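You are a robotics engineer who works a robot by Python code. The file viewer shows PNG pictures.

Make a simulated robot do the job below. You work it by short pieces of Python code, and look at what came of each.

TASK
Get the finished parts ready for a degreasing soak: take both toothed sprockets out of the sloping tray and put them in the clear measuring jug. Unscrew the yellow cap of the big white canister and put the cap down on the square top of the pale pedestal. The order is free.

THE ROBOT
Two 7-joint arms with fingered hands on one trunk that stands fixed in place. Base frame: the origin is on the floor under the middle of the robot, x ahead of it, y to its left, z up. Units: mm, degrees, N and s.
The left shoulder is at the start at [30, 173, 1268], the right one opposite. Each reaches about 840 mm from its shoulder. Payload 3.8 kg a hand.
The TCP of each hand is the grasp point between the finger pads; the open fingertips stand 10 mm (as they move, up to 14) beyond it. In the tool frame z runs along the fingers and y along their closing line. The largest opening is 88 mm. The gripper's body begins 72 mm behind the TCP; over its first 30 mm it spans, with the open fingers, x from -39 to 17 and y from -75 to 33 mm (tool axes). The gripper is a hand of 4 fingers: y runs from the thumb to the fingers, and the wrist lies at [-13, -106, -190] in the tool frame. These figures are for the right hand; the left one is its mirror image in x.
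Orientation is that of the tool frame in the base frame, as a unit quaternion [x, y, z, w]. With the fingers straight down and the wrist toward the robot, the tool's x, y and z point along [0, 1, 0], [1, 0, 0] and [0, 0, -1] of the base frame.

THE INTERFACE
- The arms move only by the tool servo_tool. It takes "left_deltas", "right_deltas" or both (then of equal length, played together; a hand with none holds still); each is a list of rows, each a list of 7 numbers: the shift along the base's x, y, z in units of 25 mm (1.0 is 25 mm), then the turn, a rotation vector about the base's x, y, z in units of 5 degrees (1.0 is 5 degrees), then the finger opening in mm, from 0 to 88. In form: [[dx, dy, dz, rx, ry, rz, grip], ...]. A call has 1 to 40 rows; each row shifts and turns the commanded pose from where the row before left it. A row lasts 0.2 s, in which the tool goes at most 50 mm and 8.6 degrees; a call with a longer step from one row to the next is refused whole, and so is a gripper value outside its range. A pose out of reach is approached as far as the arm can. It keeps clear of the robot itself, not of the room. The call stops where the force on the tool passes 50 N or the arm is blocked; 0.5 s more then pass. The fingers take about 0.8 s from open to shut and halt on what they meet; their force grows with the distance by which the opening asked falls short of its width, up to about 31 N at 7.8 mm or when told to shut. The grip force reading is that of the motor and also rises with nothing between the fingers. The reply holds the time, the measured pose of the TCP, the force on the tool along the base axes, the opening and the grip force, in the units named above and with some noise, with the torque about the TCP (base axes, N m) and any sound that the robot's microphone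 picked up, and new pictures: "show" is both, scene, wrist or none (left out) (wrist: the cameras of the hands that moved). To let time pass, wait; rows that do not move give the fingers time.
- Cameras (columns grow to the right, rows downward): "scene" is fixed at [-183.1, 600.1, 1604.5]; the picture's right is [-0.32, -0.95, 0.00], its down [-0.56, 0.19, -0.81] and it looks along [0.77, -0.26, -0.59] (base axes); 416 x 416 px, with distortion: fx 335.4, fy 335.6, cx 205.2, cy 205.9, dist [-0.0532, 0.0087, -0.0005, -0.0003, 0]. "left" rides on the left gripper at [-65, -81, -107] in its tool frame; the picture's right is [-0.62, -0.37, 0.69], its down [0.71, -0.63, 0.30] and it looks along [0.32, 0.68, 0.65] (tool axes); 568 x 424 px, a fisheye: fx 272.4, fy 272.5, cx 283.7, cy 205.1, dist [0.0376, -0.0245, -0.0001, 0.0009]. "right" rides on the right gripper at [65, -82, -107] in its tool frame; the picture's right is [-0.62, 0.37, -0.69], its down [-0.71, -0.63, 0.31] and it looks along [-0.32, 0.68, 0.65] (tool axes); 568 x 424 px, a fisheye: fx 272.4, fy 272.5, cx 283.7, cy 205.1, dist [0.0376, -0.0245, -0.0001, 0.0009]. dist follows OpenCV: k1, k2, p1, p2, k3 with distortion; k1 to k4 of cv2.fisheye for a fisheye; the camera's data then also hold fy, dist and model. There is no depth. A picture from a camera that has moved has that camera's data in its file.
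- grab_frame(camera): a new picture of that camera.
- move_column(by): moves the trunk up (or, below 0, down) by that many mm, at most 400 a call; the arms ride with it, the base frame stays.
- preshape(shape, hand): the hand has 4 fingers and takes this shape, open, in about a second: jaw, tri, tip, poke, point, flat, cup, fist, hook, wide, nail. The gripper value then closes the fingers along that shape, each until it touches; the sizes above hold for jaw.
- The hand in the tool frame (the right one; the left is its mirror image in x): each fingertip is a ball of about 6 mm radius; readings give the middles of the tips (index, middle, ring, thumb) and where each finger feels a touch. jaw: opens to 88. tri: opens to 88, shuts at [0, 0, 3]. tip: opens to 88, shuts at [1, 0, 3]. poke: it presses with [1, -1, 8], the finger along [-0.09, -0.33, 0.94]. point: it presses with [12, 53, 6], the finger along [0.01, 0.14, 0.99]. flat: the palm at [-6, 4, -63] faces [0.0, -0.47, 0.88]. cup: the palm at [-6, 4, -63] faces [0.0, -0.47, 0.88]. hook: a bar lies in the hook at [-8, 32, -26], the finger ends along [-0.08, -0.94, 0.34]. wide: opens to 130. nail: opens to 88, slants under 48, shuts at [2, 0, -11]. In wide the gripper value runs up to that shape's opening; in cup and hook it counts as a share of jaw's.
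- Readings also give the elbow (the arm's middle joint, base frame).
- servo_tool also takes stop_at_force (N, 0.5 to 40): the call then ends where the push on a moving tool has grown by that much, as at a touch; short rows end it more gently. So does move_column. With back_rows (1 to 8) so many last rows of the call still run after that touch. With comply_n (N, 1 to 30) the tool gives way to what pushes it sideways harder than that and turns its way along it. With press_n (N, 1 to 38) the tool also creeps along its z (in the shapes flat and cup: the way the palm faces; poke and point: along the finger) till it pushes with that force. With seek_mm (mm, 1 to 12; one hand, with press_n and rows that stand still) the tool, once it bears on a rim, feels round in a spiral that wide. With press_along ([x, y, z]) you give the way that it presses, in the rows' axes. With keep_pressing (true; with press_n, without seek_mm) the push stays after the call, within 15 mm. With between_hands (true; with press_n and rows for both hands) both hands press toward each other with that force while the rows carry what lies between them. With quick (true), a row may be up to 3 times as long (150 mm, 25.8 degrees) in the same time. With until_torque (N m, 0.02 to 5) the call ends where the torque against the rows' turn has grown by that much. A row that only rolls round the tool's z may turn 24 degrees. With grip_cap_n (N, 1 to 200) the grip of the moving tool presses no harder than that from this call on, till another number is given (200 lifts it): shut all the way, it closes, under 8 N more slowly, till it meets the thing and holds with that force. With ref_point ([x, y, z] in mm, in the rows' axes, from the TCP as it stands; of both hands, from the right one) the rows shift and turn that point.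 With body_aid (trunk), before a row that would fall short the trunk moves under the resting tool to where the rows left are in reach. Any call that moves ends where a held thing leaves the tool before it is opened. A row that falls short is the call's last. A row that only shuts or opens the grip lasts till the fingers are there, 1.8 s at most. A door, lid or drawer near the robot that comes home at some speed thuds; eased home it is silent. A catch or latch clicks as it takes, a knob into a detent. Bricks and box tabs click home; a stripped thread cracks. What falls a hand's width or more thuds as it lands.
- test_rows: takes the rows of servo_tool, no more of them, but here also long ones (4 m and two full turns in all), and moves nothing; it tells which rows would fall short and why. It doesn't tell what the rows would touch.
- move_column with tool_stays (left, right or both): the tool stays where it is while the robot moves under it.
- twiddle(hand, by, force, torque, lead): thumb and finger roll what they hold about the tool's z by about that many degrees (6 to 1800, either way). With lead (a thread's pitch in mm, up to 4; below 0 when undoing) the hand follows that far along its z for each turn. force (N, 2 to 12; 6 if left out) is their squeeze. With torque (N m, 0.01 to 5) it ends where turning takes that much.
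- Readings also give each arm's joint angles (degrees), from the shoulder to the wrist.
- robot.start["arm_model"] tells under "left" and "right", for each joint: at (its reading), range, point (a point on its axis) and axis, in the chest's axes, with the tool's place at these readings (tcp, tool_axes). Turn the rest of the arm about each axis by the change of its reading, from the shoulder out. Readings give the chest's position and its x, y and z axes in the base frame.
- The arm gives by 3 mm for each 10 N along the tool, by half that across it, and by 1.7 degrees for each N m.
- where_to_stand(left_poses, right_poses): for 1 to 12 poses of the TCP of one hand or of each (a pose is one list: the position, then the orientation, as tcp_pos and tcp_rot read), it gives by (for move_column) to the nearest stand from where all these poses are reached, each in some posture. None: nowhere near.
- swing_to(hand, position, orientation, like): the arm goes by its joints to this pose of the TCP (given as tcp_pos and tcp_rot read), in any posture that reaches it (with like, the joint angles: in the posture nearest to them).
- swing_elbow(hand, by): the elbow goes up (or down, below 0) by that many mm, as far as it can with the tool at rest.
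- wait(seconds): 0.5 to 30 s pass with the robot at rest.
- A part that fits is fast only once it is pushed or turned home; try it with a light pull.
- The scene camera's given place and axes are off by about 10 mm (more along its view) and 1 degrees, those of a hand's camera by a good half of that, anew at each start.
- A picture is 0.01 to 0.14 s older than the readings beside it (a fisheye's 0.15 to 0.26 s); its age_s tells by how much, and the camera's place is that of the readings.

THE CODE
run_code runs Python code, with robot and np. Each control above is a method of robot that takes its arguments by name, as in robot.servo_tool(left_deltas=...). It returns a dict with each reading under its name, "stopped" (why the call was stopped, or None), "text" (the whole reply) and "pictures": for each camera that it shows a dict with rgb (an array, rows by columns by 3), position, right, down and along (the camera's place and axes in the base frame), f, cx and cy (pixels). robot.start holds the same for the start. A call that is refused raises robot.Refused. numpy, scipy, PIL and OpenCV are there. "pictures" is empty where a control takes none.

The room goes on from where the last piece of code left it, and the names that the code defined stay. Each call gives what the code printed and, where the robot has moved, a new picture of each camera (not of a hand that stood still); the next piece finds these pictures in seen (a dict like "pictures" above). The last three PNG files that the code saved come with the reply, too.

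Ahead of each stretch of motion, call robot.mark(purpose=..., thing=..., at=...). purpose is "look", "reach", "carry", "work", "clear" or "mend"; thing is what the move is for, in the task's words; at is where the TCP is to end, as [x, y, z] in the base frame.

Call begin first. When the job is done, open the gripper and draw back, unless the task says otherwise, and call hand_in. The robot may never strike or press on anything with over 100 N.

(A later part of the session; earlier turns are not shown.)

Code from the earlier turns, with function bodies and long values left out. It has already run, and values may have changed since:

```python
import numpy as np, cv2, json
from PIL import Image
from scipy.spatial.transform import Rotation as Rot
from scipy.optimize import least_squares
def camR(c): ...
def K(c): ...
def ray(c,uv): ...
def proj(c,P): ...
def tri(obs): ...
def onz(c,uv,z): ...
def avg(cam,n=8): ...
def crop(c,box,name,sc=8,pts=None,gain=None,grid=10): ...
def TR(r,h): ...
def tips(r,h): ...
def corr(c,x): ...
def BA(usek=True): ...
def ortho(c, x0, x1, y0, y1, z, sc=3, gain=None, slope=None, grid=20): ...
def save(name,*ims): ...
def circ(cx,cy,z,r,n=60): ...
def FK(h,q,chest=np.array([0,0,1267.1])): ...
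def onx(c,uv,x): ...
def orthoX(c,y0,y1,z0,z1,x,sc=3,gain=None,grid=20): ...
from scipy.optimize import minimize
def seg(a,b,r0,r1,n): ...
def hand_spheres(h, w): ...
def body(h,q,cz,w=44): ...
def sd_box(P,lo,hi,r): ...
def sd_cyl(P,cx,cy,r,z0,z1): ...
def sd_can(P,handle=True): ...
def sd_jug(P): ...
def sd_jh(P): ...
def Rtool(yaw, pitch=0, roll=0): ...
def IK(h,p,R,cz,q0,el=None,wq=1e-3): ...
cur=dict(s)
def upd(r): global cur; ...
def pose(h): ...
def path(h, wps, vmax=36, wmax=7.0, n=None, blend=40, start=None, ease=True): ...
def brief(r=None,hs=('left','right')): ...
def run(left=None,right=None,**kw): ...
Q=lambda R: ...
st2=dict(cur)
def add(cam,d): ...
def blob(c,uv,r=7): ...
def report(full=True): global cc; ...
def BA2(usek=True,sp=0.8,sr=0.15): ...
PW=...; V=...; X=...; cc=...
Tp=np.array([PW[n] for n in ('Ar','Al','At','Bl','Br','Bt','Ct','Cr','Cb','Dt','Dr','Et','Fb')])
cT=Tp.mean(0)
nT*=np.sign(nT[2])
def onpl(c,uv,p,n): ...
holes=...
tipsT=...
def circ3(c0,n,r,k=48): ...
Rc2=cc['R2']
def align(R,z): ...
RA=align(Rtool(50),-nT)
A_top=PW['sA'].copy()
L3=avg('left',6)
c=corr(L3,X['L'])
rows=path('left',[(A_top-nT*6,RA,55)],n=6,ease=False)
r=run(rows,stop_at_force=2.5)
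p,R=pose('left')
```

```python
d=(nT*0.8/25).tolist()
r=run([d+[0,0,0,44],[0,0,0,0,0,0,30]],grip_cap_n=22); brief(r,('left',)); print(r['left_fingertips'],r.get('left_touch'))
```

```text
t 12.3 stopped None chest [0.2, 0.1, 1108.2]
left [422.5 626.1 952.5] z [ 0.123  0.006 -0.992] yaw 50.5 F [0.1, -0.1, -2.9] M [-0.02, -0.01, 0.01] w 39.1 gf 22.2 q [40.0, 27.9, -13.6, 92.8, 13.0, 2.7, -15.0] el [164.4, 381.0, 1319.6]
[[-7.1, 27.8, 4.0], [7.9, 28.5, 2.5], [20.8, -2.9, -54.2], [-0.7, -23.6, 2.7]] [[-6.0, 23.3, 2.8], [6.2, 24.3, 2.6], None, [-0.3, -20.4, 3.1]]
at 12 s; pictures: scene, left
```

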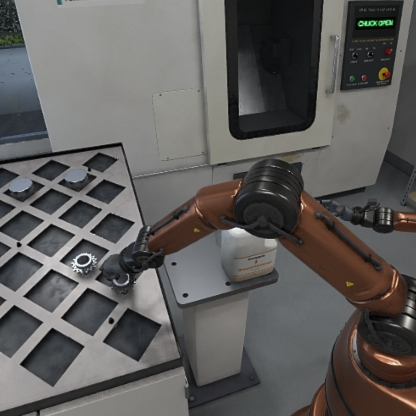

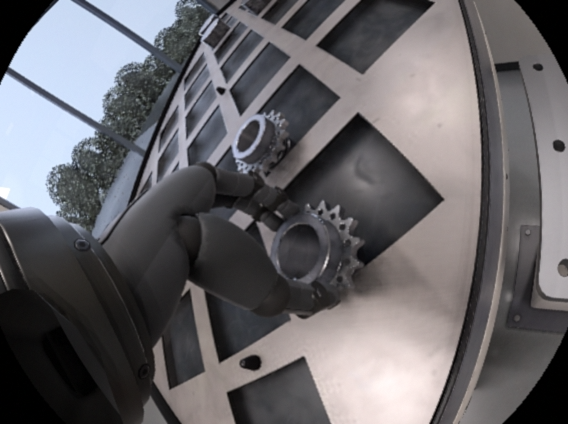

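```python
L4=avg('left',6);st4=dict(cur)
def toolcam(c,st,h):
    p,R=TR(st,h); c2=dict(c); c2['position']=(c['position']-p)@R
    for k in ('right','down','along'): c2[k]=np.array(c[k])@R
    return c2
ct=toolcam(corr(L4,X['L']),st4,'left')
def orthoT(c,x,y0=-90,y1=70,z0=-130,z1=50,sc=5,gain=(0,150)):
    zs=np.arange(z0,z1,1/sc); ys=np.arange(y0,y1,1/sc)
    ZZ,YY=np.meshgrid(zs,ys,indexing='ij')
    uv=proj(c,np.stack([np.full_like(YY,x),YY,ZZ],-1).reshape(-1,3)).reshape(YY.shape+(2,)).astype(np.float32)
    a=cv2.remap(c['rgb'],uv[...,0],uv[...,1],cv2.INTER_CUBIC).astype(float); a=(a-gain[0])/(gain[1]-gain[0])*255
    a=np.ascontiguousarray(a.clip(0,255).astype(np.uint8))
    for z in range(z0,z1,10):
        Y=int((z-z0)*sc); cv2.putText(a,str(z),(2,Y+4),0,.4,(0,255,0),1)
        for y in range(y0,y1,10): cv2.circle(a,(int((y-y0)*sc),Y),1,(0,255,0),-1)
    for y in range(y0,y1,10): cv2.putText(a,str(y),(int((y-y0)*sc)-12,12),0,.4,(0,255,0),1)
    return a
save('a.png',orthoT(ct,-8),orthoT(ct,-1))
```

```text
at 12 s; pictures: a.png
```

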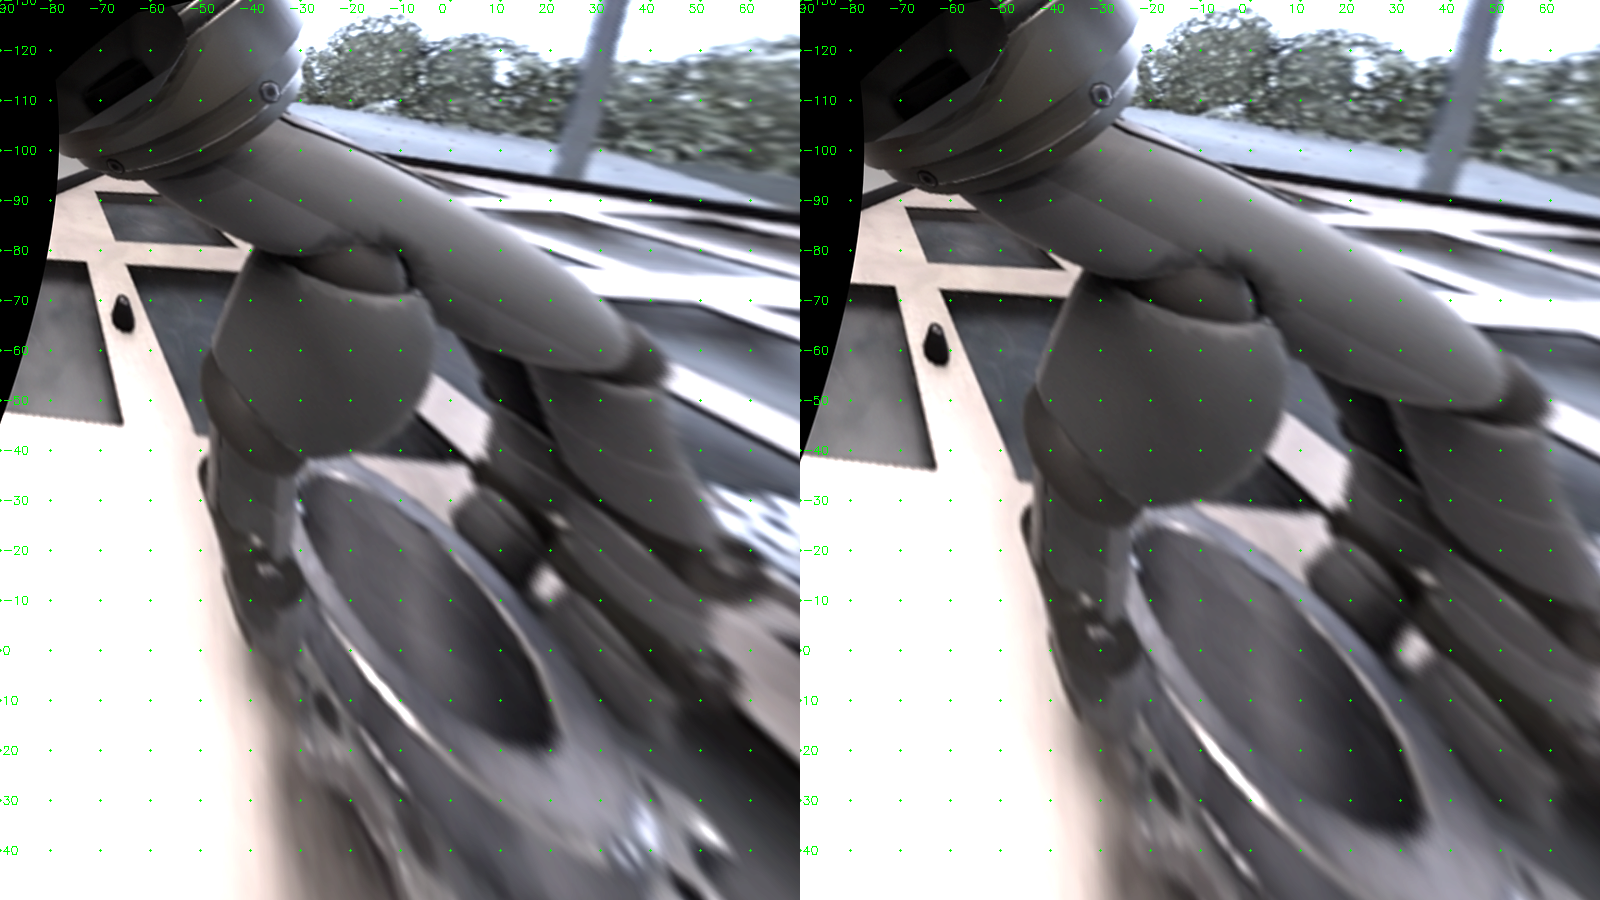

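```python
p,R=pose('left')
RJ=Rtool(52,-3,6)
wps=[(p+nT*95,R,30),([640,375,1045],RJ,30),([680,235,1025],RJ,30),([679,218,952],RJ,30)]
rows=path('left',wps,vmax=30,blend=45)
print(len(rows),robot.test_rows(left_deltas=rows)['text'][:200])
def check(h,poses,q=None,cz=None,w=44,held=None,handle=True):
    q=np.array(cur[h+'_joint angles']) if q is None else q; cz=cur['chest position'][2] if cz is None else cz; out=[]
    for p_,R_ in poses:
        q,e=IK(h,p_,R_,cz,q); H,F,_,_,Pj=body(h,q,cz,w)
        o=[*p_.round(),round(e,1),(sd_can(H[:,:3],handle)-H[:,3]).min().round(),(sd_can(F[:,:3])-F[:,3]).min().round(),(sd_jug(H[:,:3])-H[:,3]).min().round()]
        if held is not None:
            Z=held@R_.T+p_; o+=[sd_can(Z).min().round(),sd_jug(Z).min().round(),Z[:,2].min().round()]
        out.append(o)
    np.set_printoptions(suppress=True,linewidth=160); print(np.array(out)); return q
t=np.linspace(0,2*np.pi,24,endpoint=False)
SPK=np.concatenate([np.c_[r_*np.cos(t),2+r_*np.sin(t),np.full(24,z_)] for r_,z_ in ((35,11),(35,17),(22.5,45))])
q=check('left',path.poses,held=SPK);print(q.round())
```

```text
29 every row is in reach
left fingertips at the last pose, as now bent (base frame): [[702.0, 236.0, 948.0], [690.0, 245.0, 949.0], [667.0, 227.0, 1009.0], [665.0, 200.0, 951.0]]
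[[ 422.  626.  955.    0.  239.  301.  367.  305.  389.  908.]
 [ 421.  626.  963.    0.  243.  305.  371.  305.  391.  916.]
 [ 420.  626.  976.    0.  249.  312.  378.  305.  393.  928.]
 [ 418.  626.  993.    0.  258.  323.  388.  306.  398.  946.]
 [ 416.  625. 1014.    0.  269.  335.  399.  308.  403.  967.]
 [ 419.  618. 1032.    0.  274.  340.  404.  304.  402.  985.]
 [ 429.  606. 1043.    0.  269.  334.  398.  293.  391.  996.]
 [ 446.  588. 1047.    0.  254.  318.  380.  274.  369. 1000.]
 [ 464.  567. 1046.    0.  237.  299.  359.  252.  344. 1000.]
 [ 483.  546. 1046.    0.  222.  281.  338.  232.  319. 1000.]
 [ 502.  526. 1046.    0.  209.  266.  317.  212.  294. 1000.]
 [ 521.  505. 1046.    0.  191.  246.  293.  192.  269. 1001.]
 [ 540.  484. 1046.    0.  175.  229.  270.  173.  245. 1000.]
 [ 559.  464. 1046.    0.  162.  214.  247.  154.  221. 1000.]
 [ 578.  443. 1045.    0.  147.  201.  226.  136.  198.  999.]
 [ 597.  422. 1045.    0.  130.  192.  206.  118.  177.  999.]
 [ 615.  402. 1045.    0.  116.  186.  189.  103.  157.  998.]
 [ 631.  379. 1044.    0.  103.  181.  173.   88.  139.  997.]
 [ 644.  355. 1042.    0.   92.  176.  158.   75.  122.  994.]
 [ 653.  329. 1038.    0.   84.  172.  146.   63.  108.  991.]
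 [ 661.  303. 1035.    0.   81.  169.  138.   56.   98.  987.]
 [ 668.  276. 1031.    0.   83.  168.  130.   57.   93.  983.]
 [ 674.  253. 1022.    0.   82.  165.  121.   58.   86.  975.]
 [ 678.  237. 1008.    0.   76.  157.  108.   58.   75.  960.]
 [ 679.  228.  991.    0.   69.  146.   94.   54.   63.  944.]
 [ 679.  223.  975.    0.   63.  133.   79.   50.   51.  927.]
 [ 679.  220.  962.    0.   61.  124.   68.   49.   41.  915.]
 [ 679.  219.  955.    0.   60.  119.   61.   49.   36.  907.]
 [ 679.  218.  952.    0.   60.  117.   59.   49.   33.  905.]]
[-23.  75. -56.  46.   2.  55.  54.]
at 12 s; pictures: scene
```

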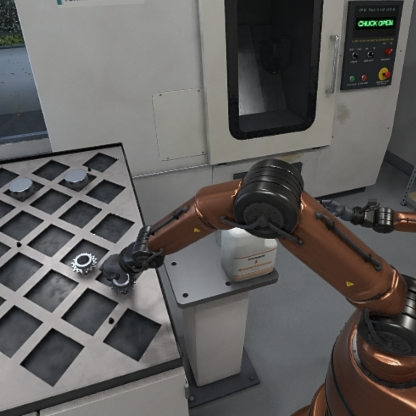

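```python
robot.mark(purpose='carry',thing='near toothed sprocket into the measuring jug',at=[679,218,825])
r=run(rows); brief(r); print(r['left_fingertips'],r.get('left_touch'))
L5=avg('left',6);R5=avg('right',6);S5=avg('scene',6);st5=dict(cur)
H,F,_,_,Pj=body('left',np.array(cur['left_joint angles']),cur['chest position'][2])
cR=corr(R5,X['R']+V['R2']);cL=corr(L5,X['L'])
crop(cR,(40,60,310,320),'a.png',5,gain=(0,200),pts=proj(cR,np.r_[tips(cur,'left'),Pj[4:]]))
crop(cL,(240,130,480,380),'b.png',5,pts=proj(cL,np.r_[circ(682.5,223,890,59),circ(682.5,223,750,47)]))
```

```text
t 18.6 stopped None chest [0.5, -0.0, 1108.2]
left [679.3 218.3 954.4] z [-0.115  0.023 -0.993] yaw 51.9 F [0.6, -0.1, -3.0] M [0.0, 0.0, 0.03] w 34.5 gf 18.5 q [-22.5, 74.0, -54.5, 46.3, 0.5, 54.8, 55.0] el [333.5, 110.5, 1207.3]
right [534.9 -46.9 929.3] z [-0.002  1.     0.   ] yaw 0.1 F [0.5, -0.5, 0.4] M [0.02, 0.0, -0.01] w 61.0 gf 0.0 q [62.4, 90.7, 62.4, 101.7, -140.4, -14.5, 117.6] el [206.7, -421.7, 996.5]
[[-7.2, 24.7, 2.2], [6.9, 24.8, 4.2], [20.7, -4.2, -54.9], [0.3, -26.2, 3.5]] [[-6.4, 22.2, 3.1], [5.4, 22.6, 4.2], None, [0.3, -22.8, 2.9]]
at 19 s; pictures: scene, left, a.png, b.png
```

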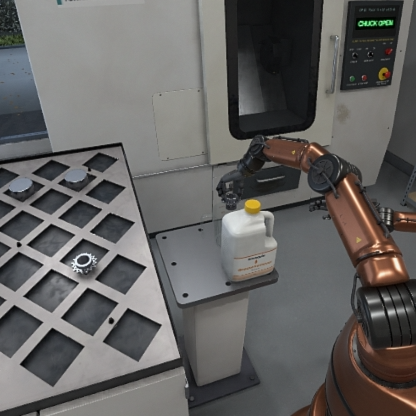

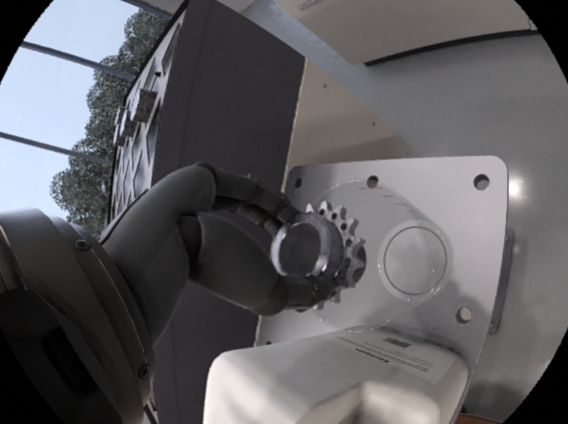

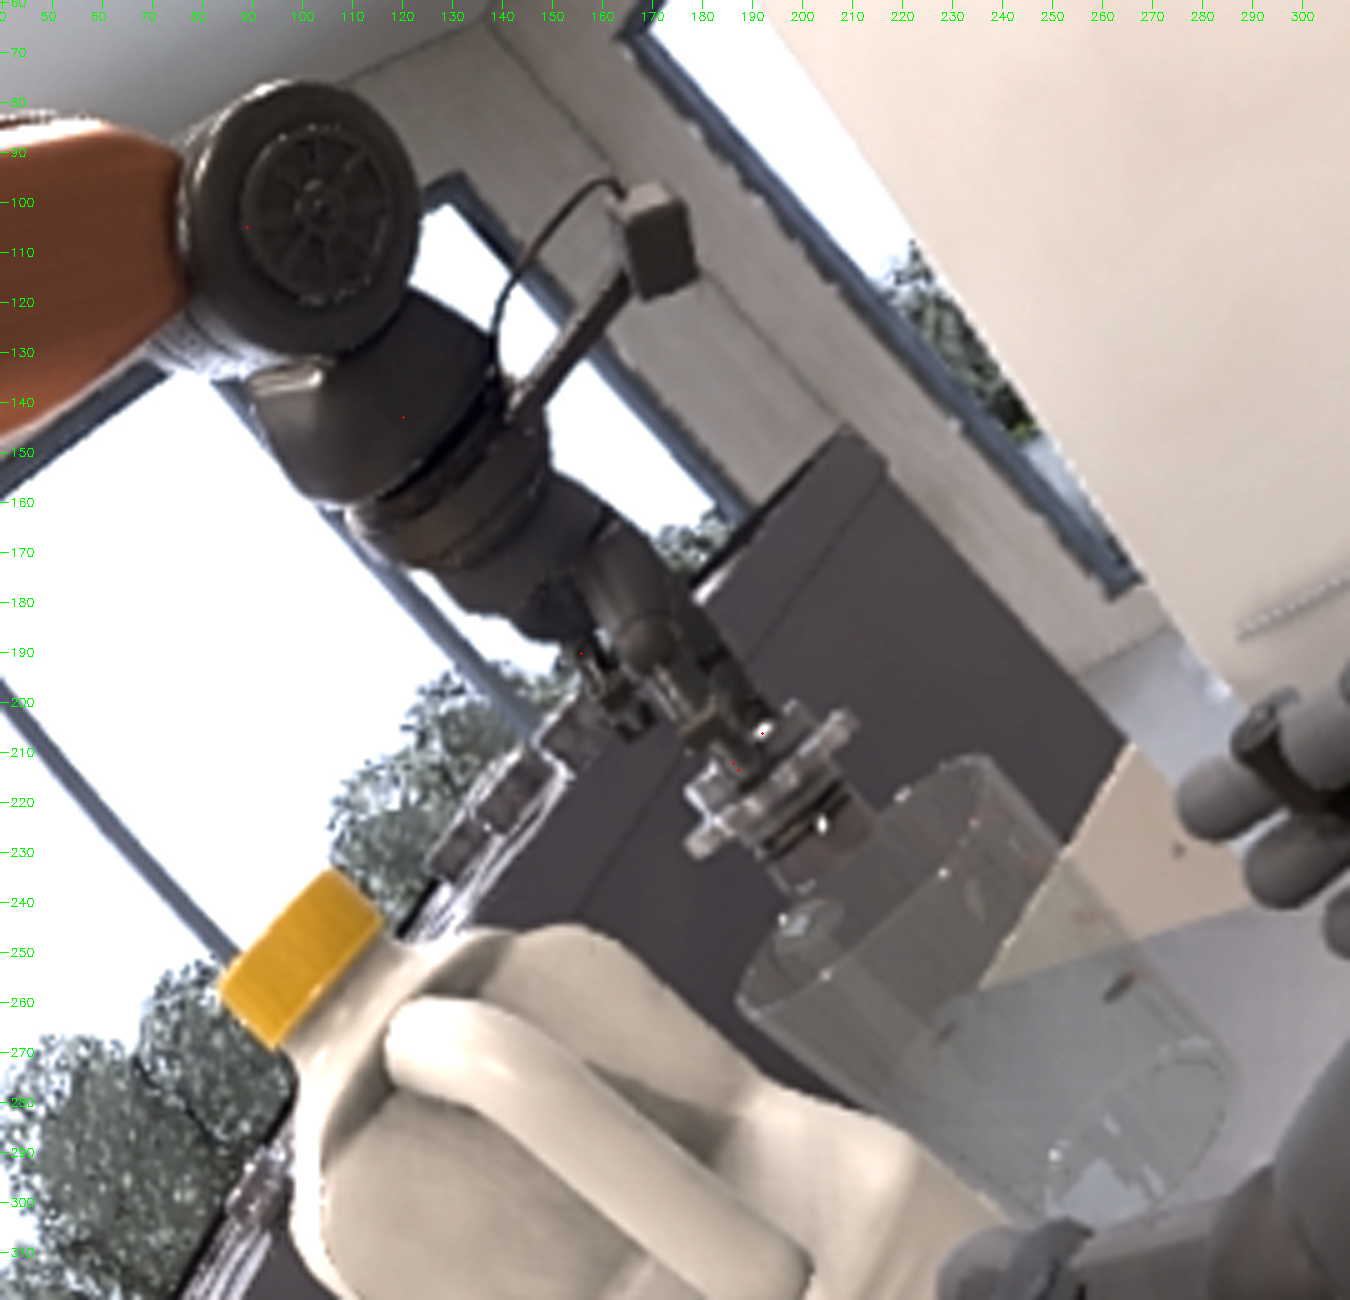

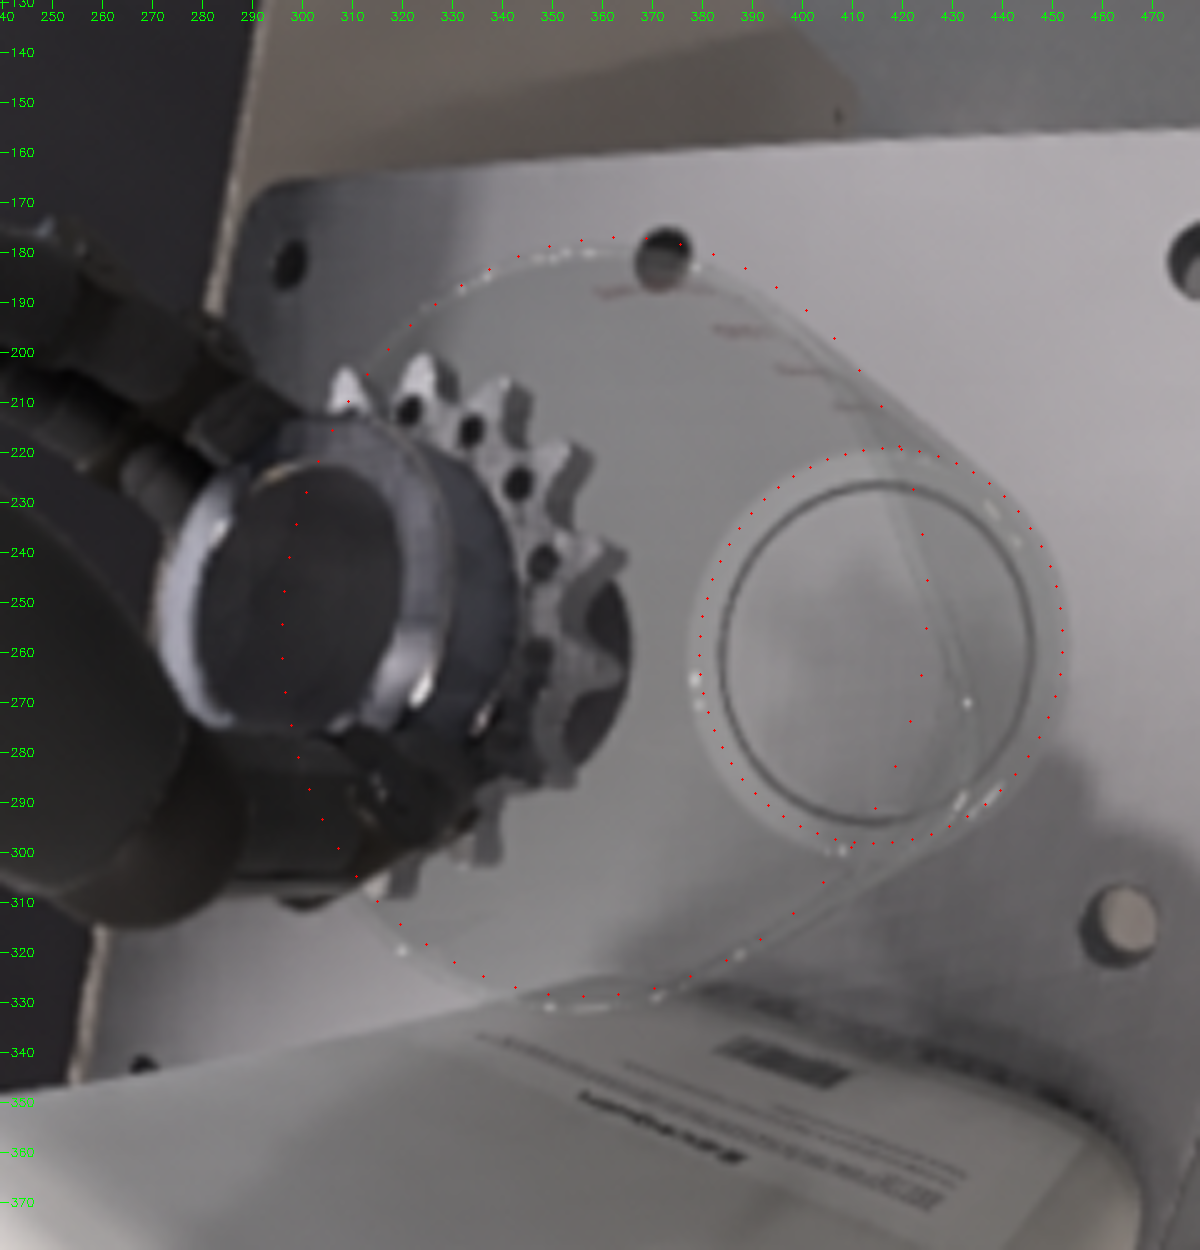

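```python
def hand_spheres(h,w,shape='tri'):
    S=[];t=w/2+4
    for x in ((6,-8) if shape=='tri' else (5,-9,-23)):
        S+=seg([x,t,3],[x,t*.7+16,-28],6,8,5)+seg([x,t*.7+16,-28],[x,21,-64],8,10,5)
    if shape=='tri':
        S+=seg([-22,21,-64],[-22,18,-30],9,8,5)+seg([-22,18,-30],[-21,2,-33],8,7,3)+seg([-21,2,-33],[-21,-4,-52],7,6,3)
    for x in (5,-10,-27): S+=seg([x,20,-68],[x*.5-7,-45,-108],11,18,6)
    S+=seg([0,-t,3],[0,-t*.6-17,-12],6,8,3)+seg([0,-t*.6-17,-12],[0,-t*.4-24,-42],8,10,4)+seg([0,-t*.4-24,-42],[0,-22,-70],11,15,4)+seg([0,-22,-70],[-10,-45,-105],15,20,3)
    ax=np.array([0,.6,.8]);c=np.array([-13,-64,-134.])
    for a in np.linspace(0,2*np.pi,12,endpoint=False):
        S+=[list(c+ax*20+24*(np.cos(a)*np.array([1,0,0])+np.sin(a)*np.array([0,.8,-.6])))+[10]]
    S+=seg(c-ax*12,[-13,-106,-190],38,38,3)
    S+=[[72,-92,-118,18]]+seg([60,-88,-118],[10,-70,-130],6,6,5)
    S=np.array(S,float)
    if h=='left': S[:,0]*=-1
    return S
def overlay(c,box,Sph,name,sc=8,gain=(0,200)):
    crop(c,box,name,sc,gain=gain); a=np.array(Image.open(name)); m=np.zeros(a.shape[:2],np.uint8)
    for x,y,z,r_ in Sph:
        d=np.array([x,y,z])-c['position'];d/=np.linalg.norm(d)
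        uv=proj(c,circ3(np.array([x,y,z]),d,r_,20)); cv2.fillPoly(m,[((uv-box[:2]+.5)*sc).astype(np.int32)],255)
    cs,_=cv2.findContours(m,cv2.RETR_LIST,cv2.CHAIN_APPROX_NONE); cv2.drawContours(a,cs,-1,(255,0,0),1); Image.fromarray(a).save(name)
H,F,pp,RR,Pj=body('left',np.array(cur['left_joint angles']),cur['chest position'][2]);print(pp)
overlay(corr(S5,X['S']),(200,120,330,230),np.r_[H,F[:11]],'a.png',9)
overlay(cR,(0,60,260,290),np.r_[H,F[:11]],'b.png',5)
```

```text
[678.74421797 217.45815981 954.28019418]
at 19 s; pictures: a.png, b.png
```

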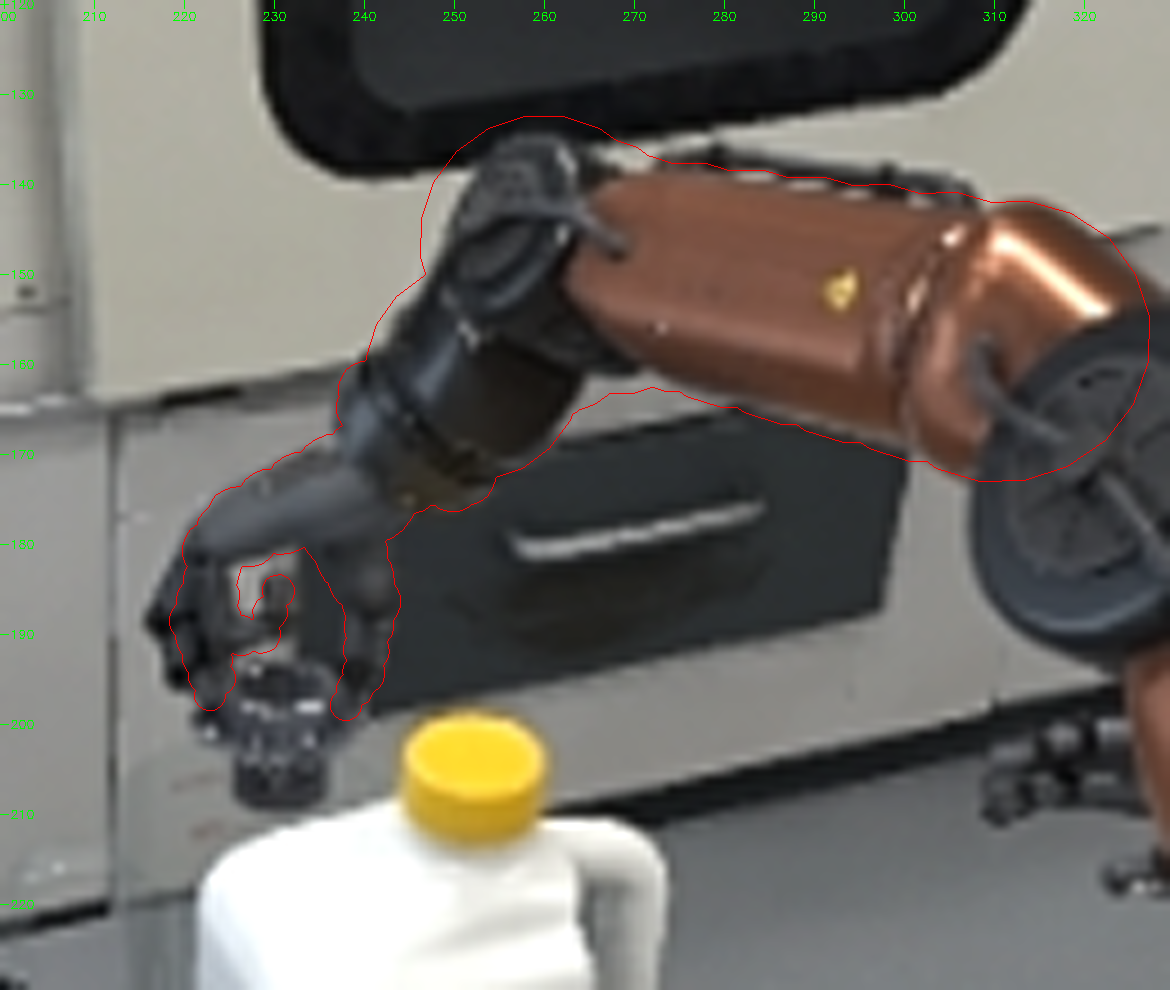

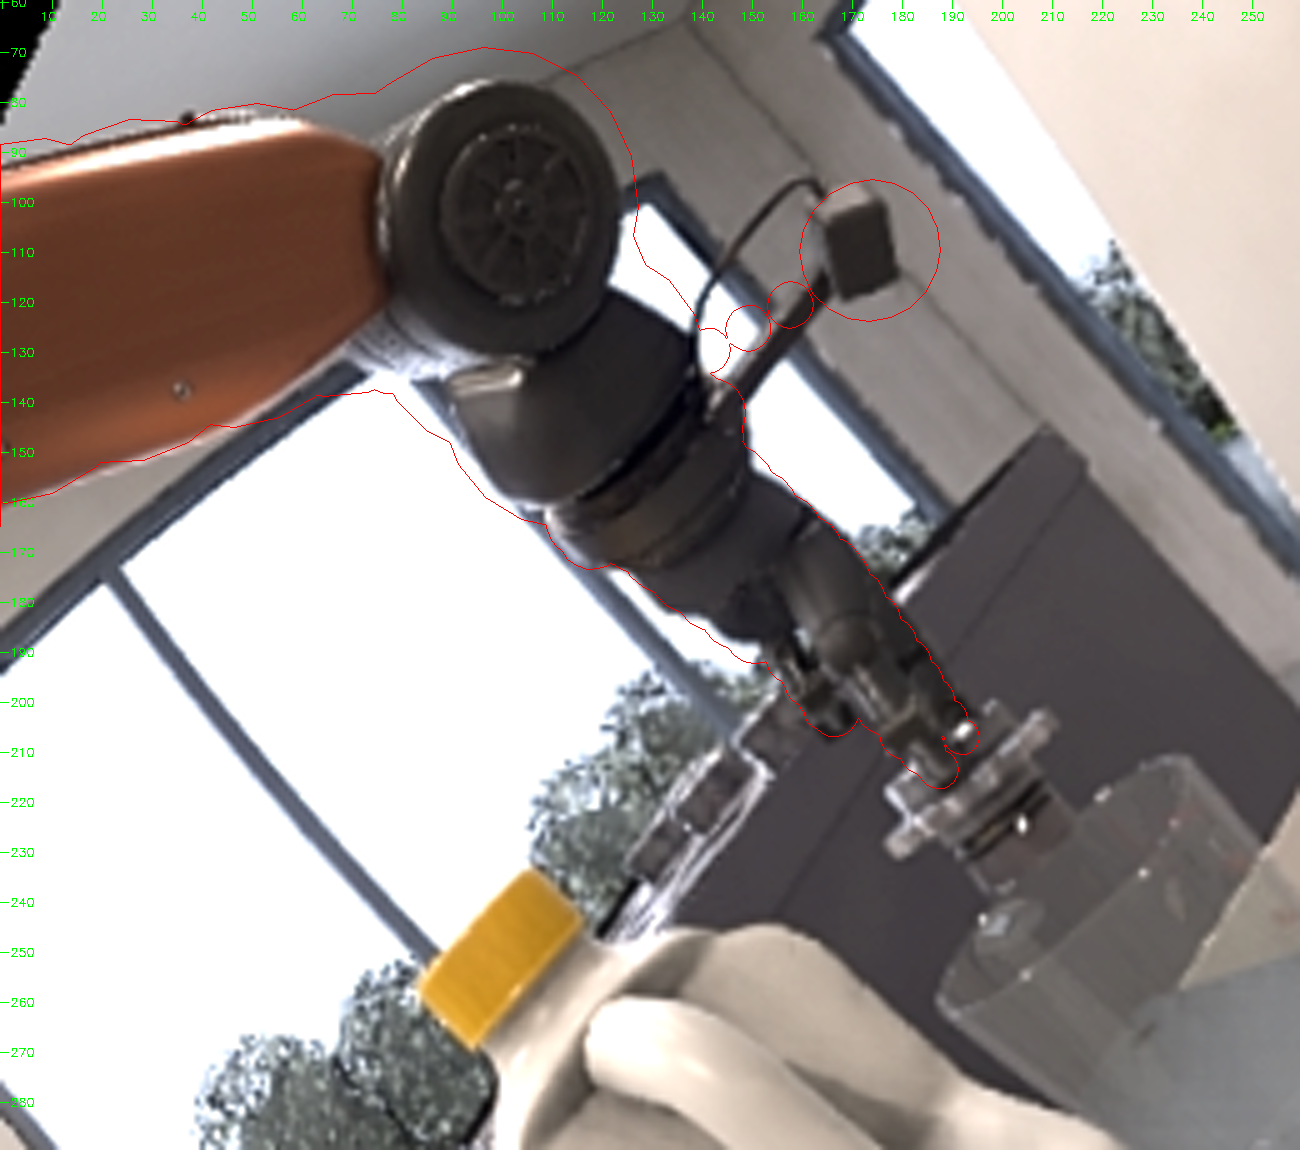

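```python
_hs=hand_spheres
def hand_spheres(h,w,shape='tri'):
    S=_hs(h,w,shape); t=w/2+4
    E=np.array([[x,t*.7+16+10,-28,5] for x in (6,-8)]+[[x,t*.9+10,-10,6] for x in (6,-8)],float)
    if h=='left': E[:,0]*=-1
    return np.r_[S,E]
JX,JY=682,223
def sd_jug(P):
    r=np.hypot(P[:,0]-JX,P[:,1]-JY);a=np.array([47.5,750.]);b=np.array([58.5,891.]);Q_=np.c_[r,P[:,2]]
    t=np.clip((Q_-a)@(b-a)/((b-a)@(b-a)),0,1)
    d=np.linalg.norm(Q_-a-t[:,None]*(b-a),axis=1)
    out=(r>47.5+11*(P[:,2]-750)/141)&(P[:,2]<891)
    return np.where(out,-d,d)-1.2
Sp=hand_spheres('left',52)
def clear(x,z):
    R=Rtool(*x[2:5]);p=np.array([x[0],x[1],z]);Pp=Sp[:,:3]@R.T+p;Z=SPK@R.T+p
    W=p+R@np.array([13,-106,-190]); 
    return (sd_jug(Pp)-Sp[:,3]).min(),sd_jug(Z).min(),(sd_can(Pp)-Sp[:,3]).min(),np.linalg.norm(W-[30,173.3,1108.5]),Z[:,2].min()
for z in (800,810,820,830,845):
    def cost(x):
        a,b,c_,d,_=clear(x,z); return -min(a,b,(c_-8)*.7)+max(0,d-610)+.002*(x[3]**2+x[4]**2)+.001*(x[2]-52)**2
    best=min((minimize(cost,x0,method='Nelder-Mead',options=dict(maxfev=1200,initial_simplex=np.r_[[x0],np.array(x0)+np.diag([4,4,8,4,4])])) for x0 in ([679,218,52,-3,6],[676,216,45,-8,10],[682,215,60,-6,0])),key=lambda o:o.fun)
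    print(z,best.x.round(1),np.round(clear(best.x,z),1))
```

```text
800 [678.3 218.   56.7  -5.1   3.7] [  3.3   8.4  12.7 609.5 752.6]
810 [678.1 219.   58.1  -3.3   4.3] [  4.3   9.9  14.2 608.7 763. ]
820 [677.6 219.3  56.3  -3.3   5. ] [  5.1  10.4  15.2 606.3 772.8]
830 [677.3 219.6  54.7  -3.3   5.7] [  5.8  11.   17.6 604.  782.6]
845 [677.2 219.7  52.5  -3.3   5.5] [  7.   12.2  21.7 598.6 797.6]
at 19 s; pictures: none, as the robot has not moved
```

```python
RJ1=Rtool(55,-3.3,5);RJ2=Rtool(56.7,-4.8,3.9)
rows=path('left',[([677.6,219.5,845],RJ1,30)],vmax=20)
P1=path.poses
rows2=path('left',[([678.2,218.3,798],RJ2,30)],start=(np.array([677.6,219.5,845]),RJ1,30),n=8,ease=False)
print(robot.test_rows(left_deltas=rows+rows2)['text'][:200])
q=check('left',P1+path.poses,held=SPK);print(q.round())
r=run(rows); brief(r,('left',))
L6=avg('left',4);R6=avg('right',4)
cR=corr(R6,X['R']+V['R2']);cL=corr(L6,X['L'])
crop(cR,(40,120,310,320),'a.png',5,gain=(0,200),pts=proj(cR,np.r_[circ(682,223,891,59),circ(682.5,223,750,47)]))
```

```text
every row is in reach
left fingertips at the last pose, as now bent (base frame): [[698.0, 235.0, 791.0], [686.0, 243.0, 791.0], [665.0, 228.0, 853.0], [664.0, 197.0, 796.0]]
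[[679. 218. 949.   0.  58. 114.  55.  49.  32. 901.]
 [679. 219. 934.   0.  58. 103.  42.  49.  28. 886.]
 [679. 219. 917.   0.  57.  91.  29.  49.  21. 869.]
 [678. 219. 900.   0.  52.  80.  20.  48.  17. 852.]
 [678. 219. 883.   0.  40.  68.  13.  48.  16. 835.]
 [678. 219. 866.   0.  30.  57.  11.  48.  14. 819.]
 [678. 219. 851.   0.  24.  47.   9.  47.  13. 803.]
 [678. 220. 845.   0.  22.  44.   9.  47.  12. 798.]
 [678. 219. 839.   0.  21.  41.   8.  47.  12. 792.]
 [678. 219. 833.   0.  18.  38.   8.  47.  11. 786.]
 [678. 219. 827.   0.  16.  35.   8.  47.  11. 780.]
 [678. 219. 822.   0.  15.  33.   7.  48.  11. 774.]
 [678. 219. 816.   0.  14.  30.   7.  48.  10. 768.]
 [678. 219. 810.   0.  13.  27.   6.  48.   9. 762.]
 [678. 218. 804.   0.  13.  23.   6.  48.   9. 757.]
 [678. 218. 798.   0.  13.  18.   2.  48.   8. 751.]]
[-13.  91. -53.  37.   4.  49.  66.]
t 20.5 stopped None chest [0.5, -0.1, 1108.2]
left [677.9 219.3 843.3] z [-0.104  0.003 -0.995] yaw 55.2 F [-0.3, 0.4, -2.5] M [0.0, 0.03, 0.0] w 34.5 gf 18.3 q [-17.9, 84.6, -53.8, 44.3, 1.6, 48.1, 63.2] el [346.3, 109.1, 1139.4]
at 21 s; pictures: scene, left, a.png
```

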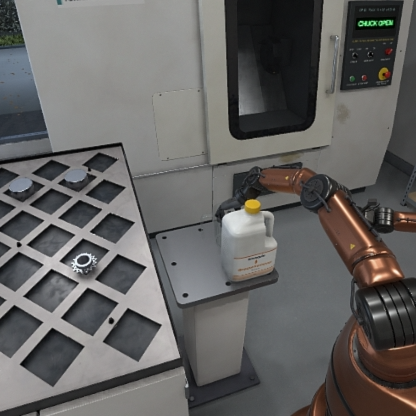

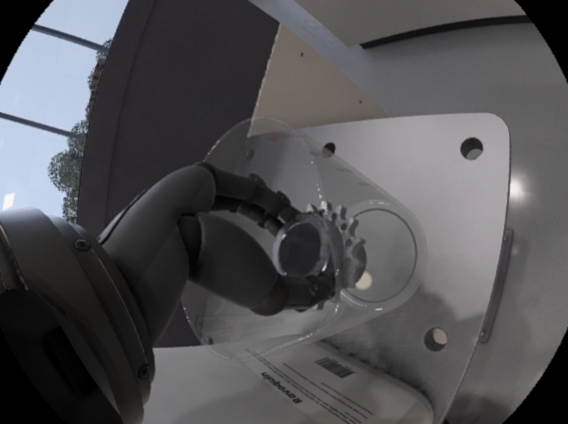

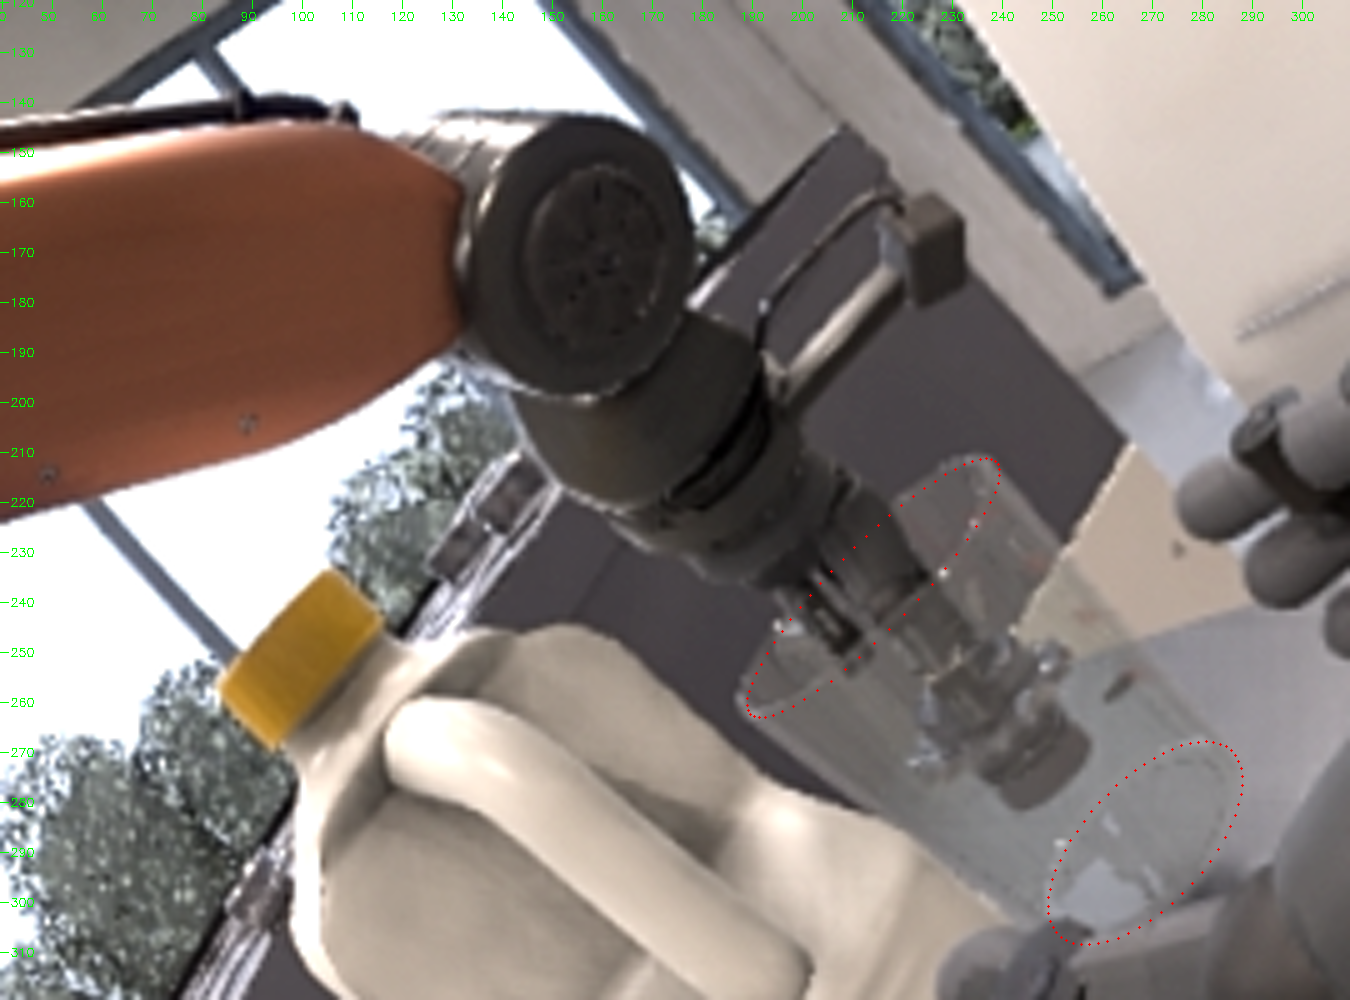

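```python
rows=path('left',[([678.6,218.5,796],RJ2,30)],n=10,ease=False)
r=run(rows,stop_at_force=2.5); brief(r,('left',)); print(r.get('left_touch'),r.get('sound'))
L6=avg('left',4);R6=avg('right',4)
cR=corr(R6,X['R']+V['R2']);cL=corr(L6,X['L'])
crop(cR,(40,140,310,330),'a.png',5,gain=(0,200),pts=proj(cR,np.r_[circ(682,223,891,59),circ(682.5,223,750,47)]))
```

```text
t 23.3 stopped stopped in row 10 (left hand): the force on the tool changed by as much as was asked; the commanded pose now lies on the row's line, as far along as the tool got chest [0.3, -0.0, 1108.2]
left [677.5 220.3 800.8] z [-0.098 -0.029 -0.995] yaw 56.5 F [0.3, 0.6, -1.0] M [-0.01, -0.02, -0.02] w 34.6 gf 16.8 q [-14.2, 89.5, -53.0, 38.9, 2.5, 47.8, 66.2] el [346.8, 119.4, 1107.8]
[[-6.1, 22.9, 2.8], [6.3, 22.3, 3.3], None, [1.5, -22.5, 2.7]] None
at 23 s; pictures: scene, left, a.png
```

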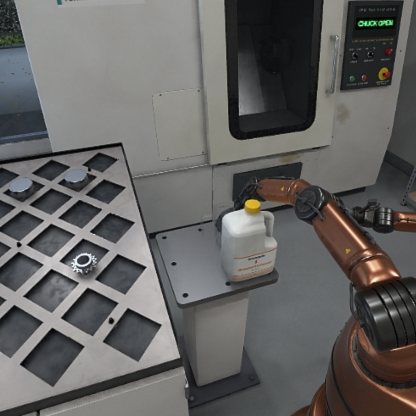

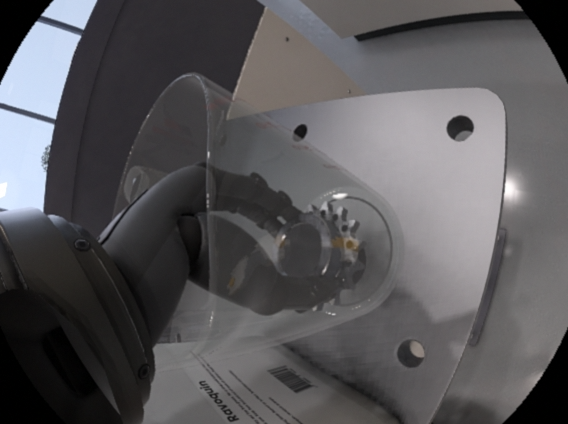

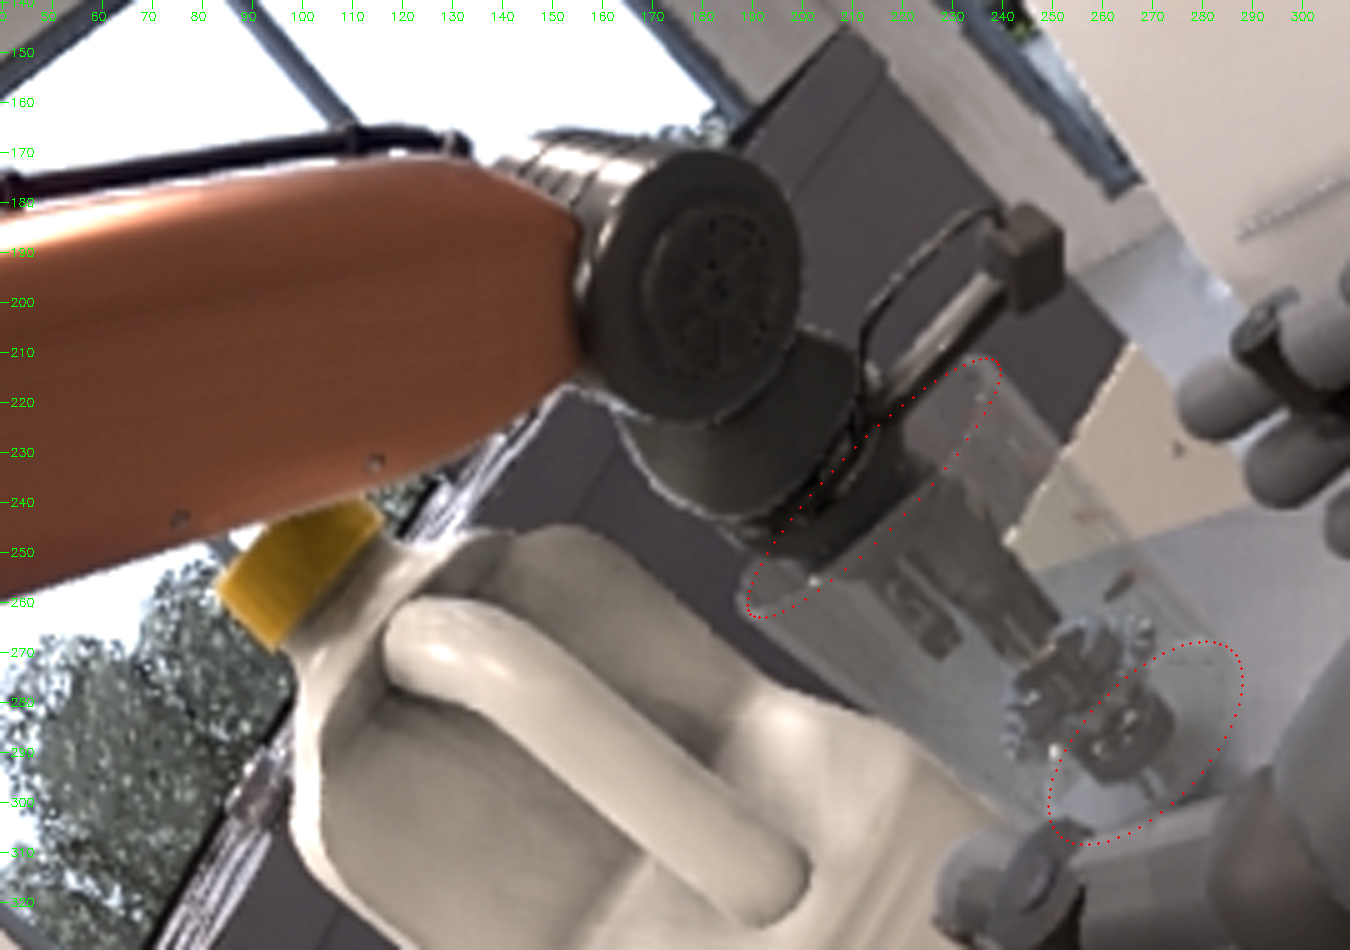

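```python
robot.mark(purpose='clear',thing='near toothed sprocket, now in the jug',at=[679,219,950])
r=run([[0,0,0,0,0,0,52]]); brief(r,('left',)); print(r.get('left_touch'),r['left_fingertips']); print([l for l in r['text'].split('\n') if 'sound' in l or 'hear' in l])
L7=avg('left',4);R7=avg('right',4)
cR=corr(R7,X['R']+V['R2']);cL=corr(L7,X['L'])
crop(cR,(170,190,310,330),'a.png',7,gain=(0,200),pts=proj(cR,np.r_[circ(682,223,891,59),circ(682.5,223,750,47)]))
crop(cL,(200,150,420,340),'b.png',5,gain=(0,200),pts=proj(cL,np.r_[circ(682,223,891,59),circ(682.5,223,750,47)]))
```

```text
t 24.4 stopped None chest [0.3, -0.1, 1108.2]
left [678.2 218.7 803.6] z [-0.098 -0.029 -0.995] yaw 56.5 F [-0.4, -1.1, 0.1] M [0.02, 0.02, -0.03] w 53.2 gf 0.1 q [-14.1, 89.5, -52.9, 38.7, 2.5, 48.0, 66.1] el [347.5, 119.0, 1106.3]
None [[-7.3, 32.1, 3.3], [8.2, 32.3, 3.2], [21.8, -5.8, -48.1], [0.2, -33.8, 3.2]]
[]
at 24 s; pictures: scene, left, a.png, b.png
```

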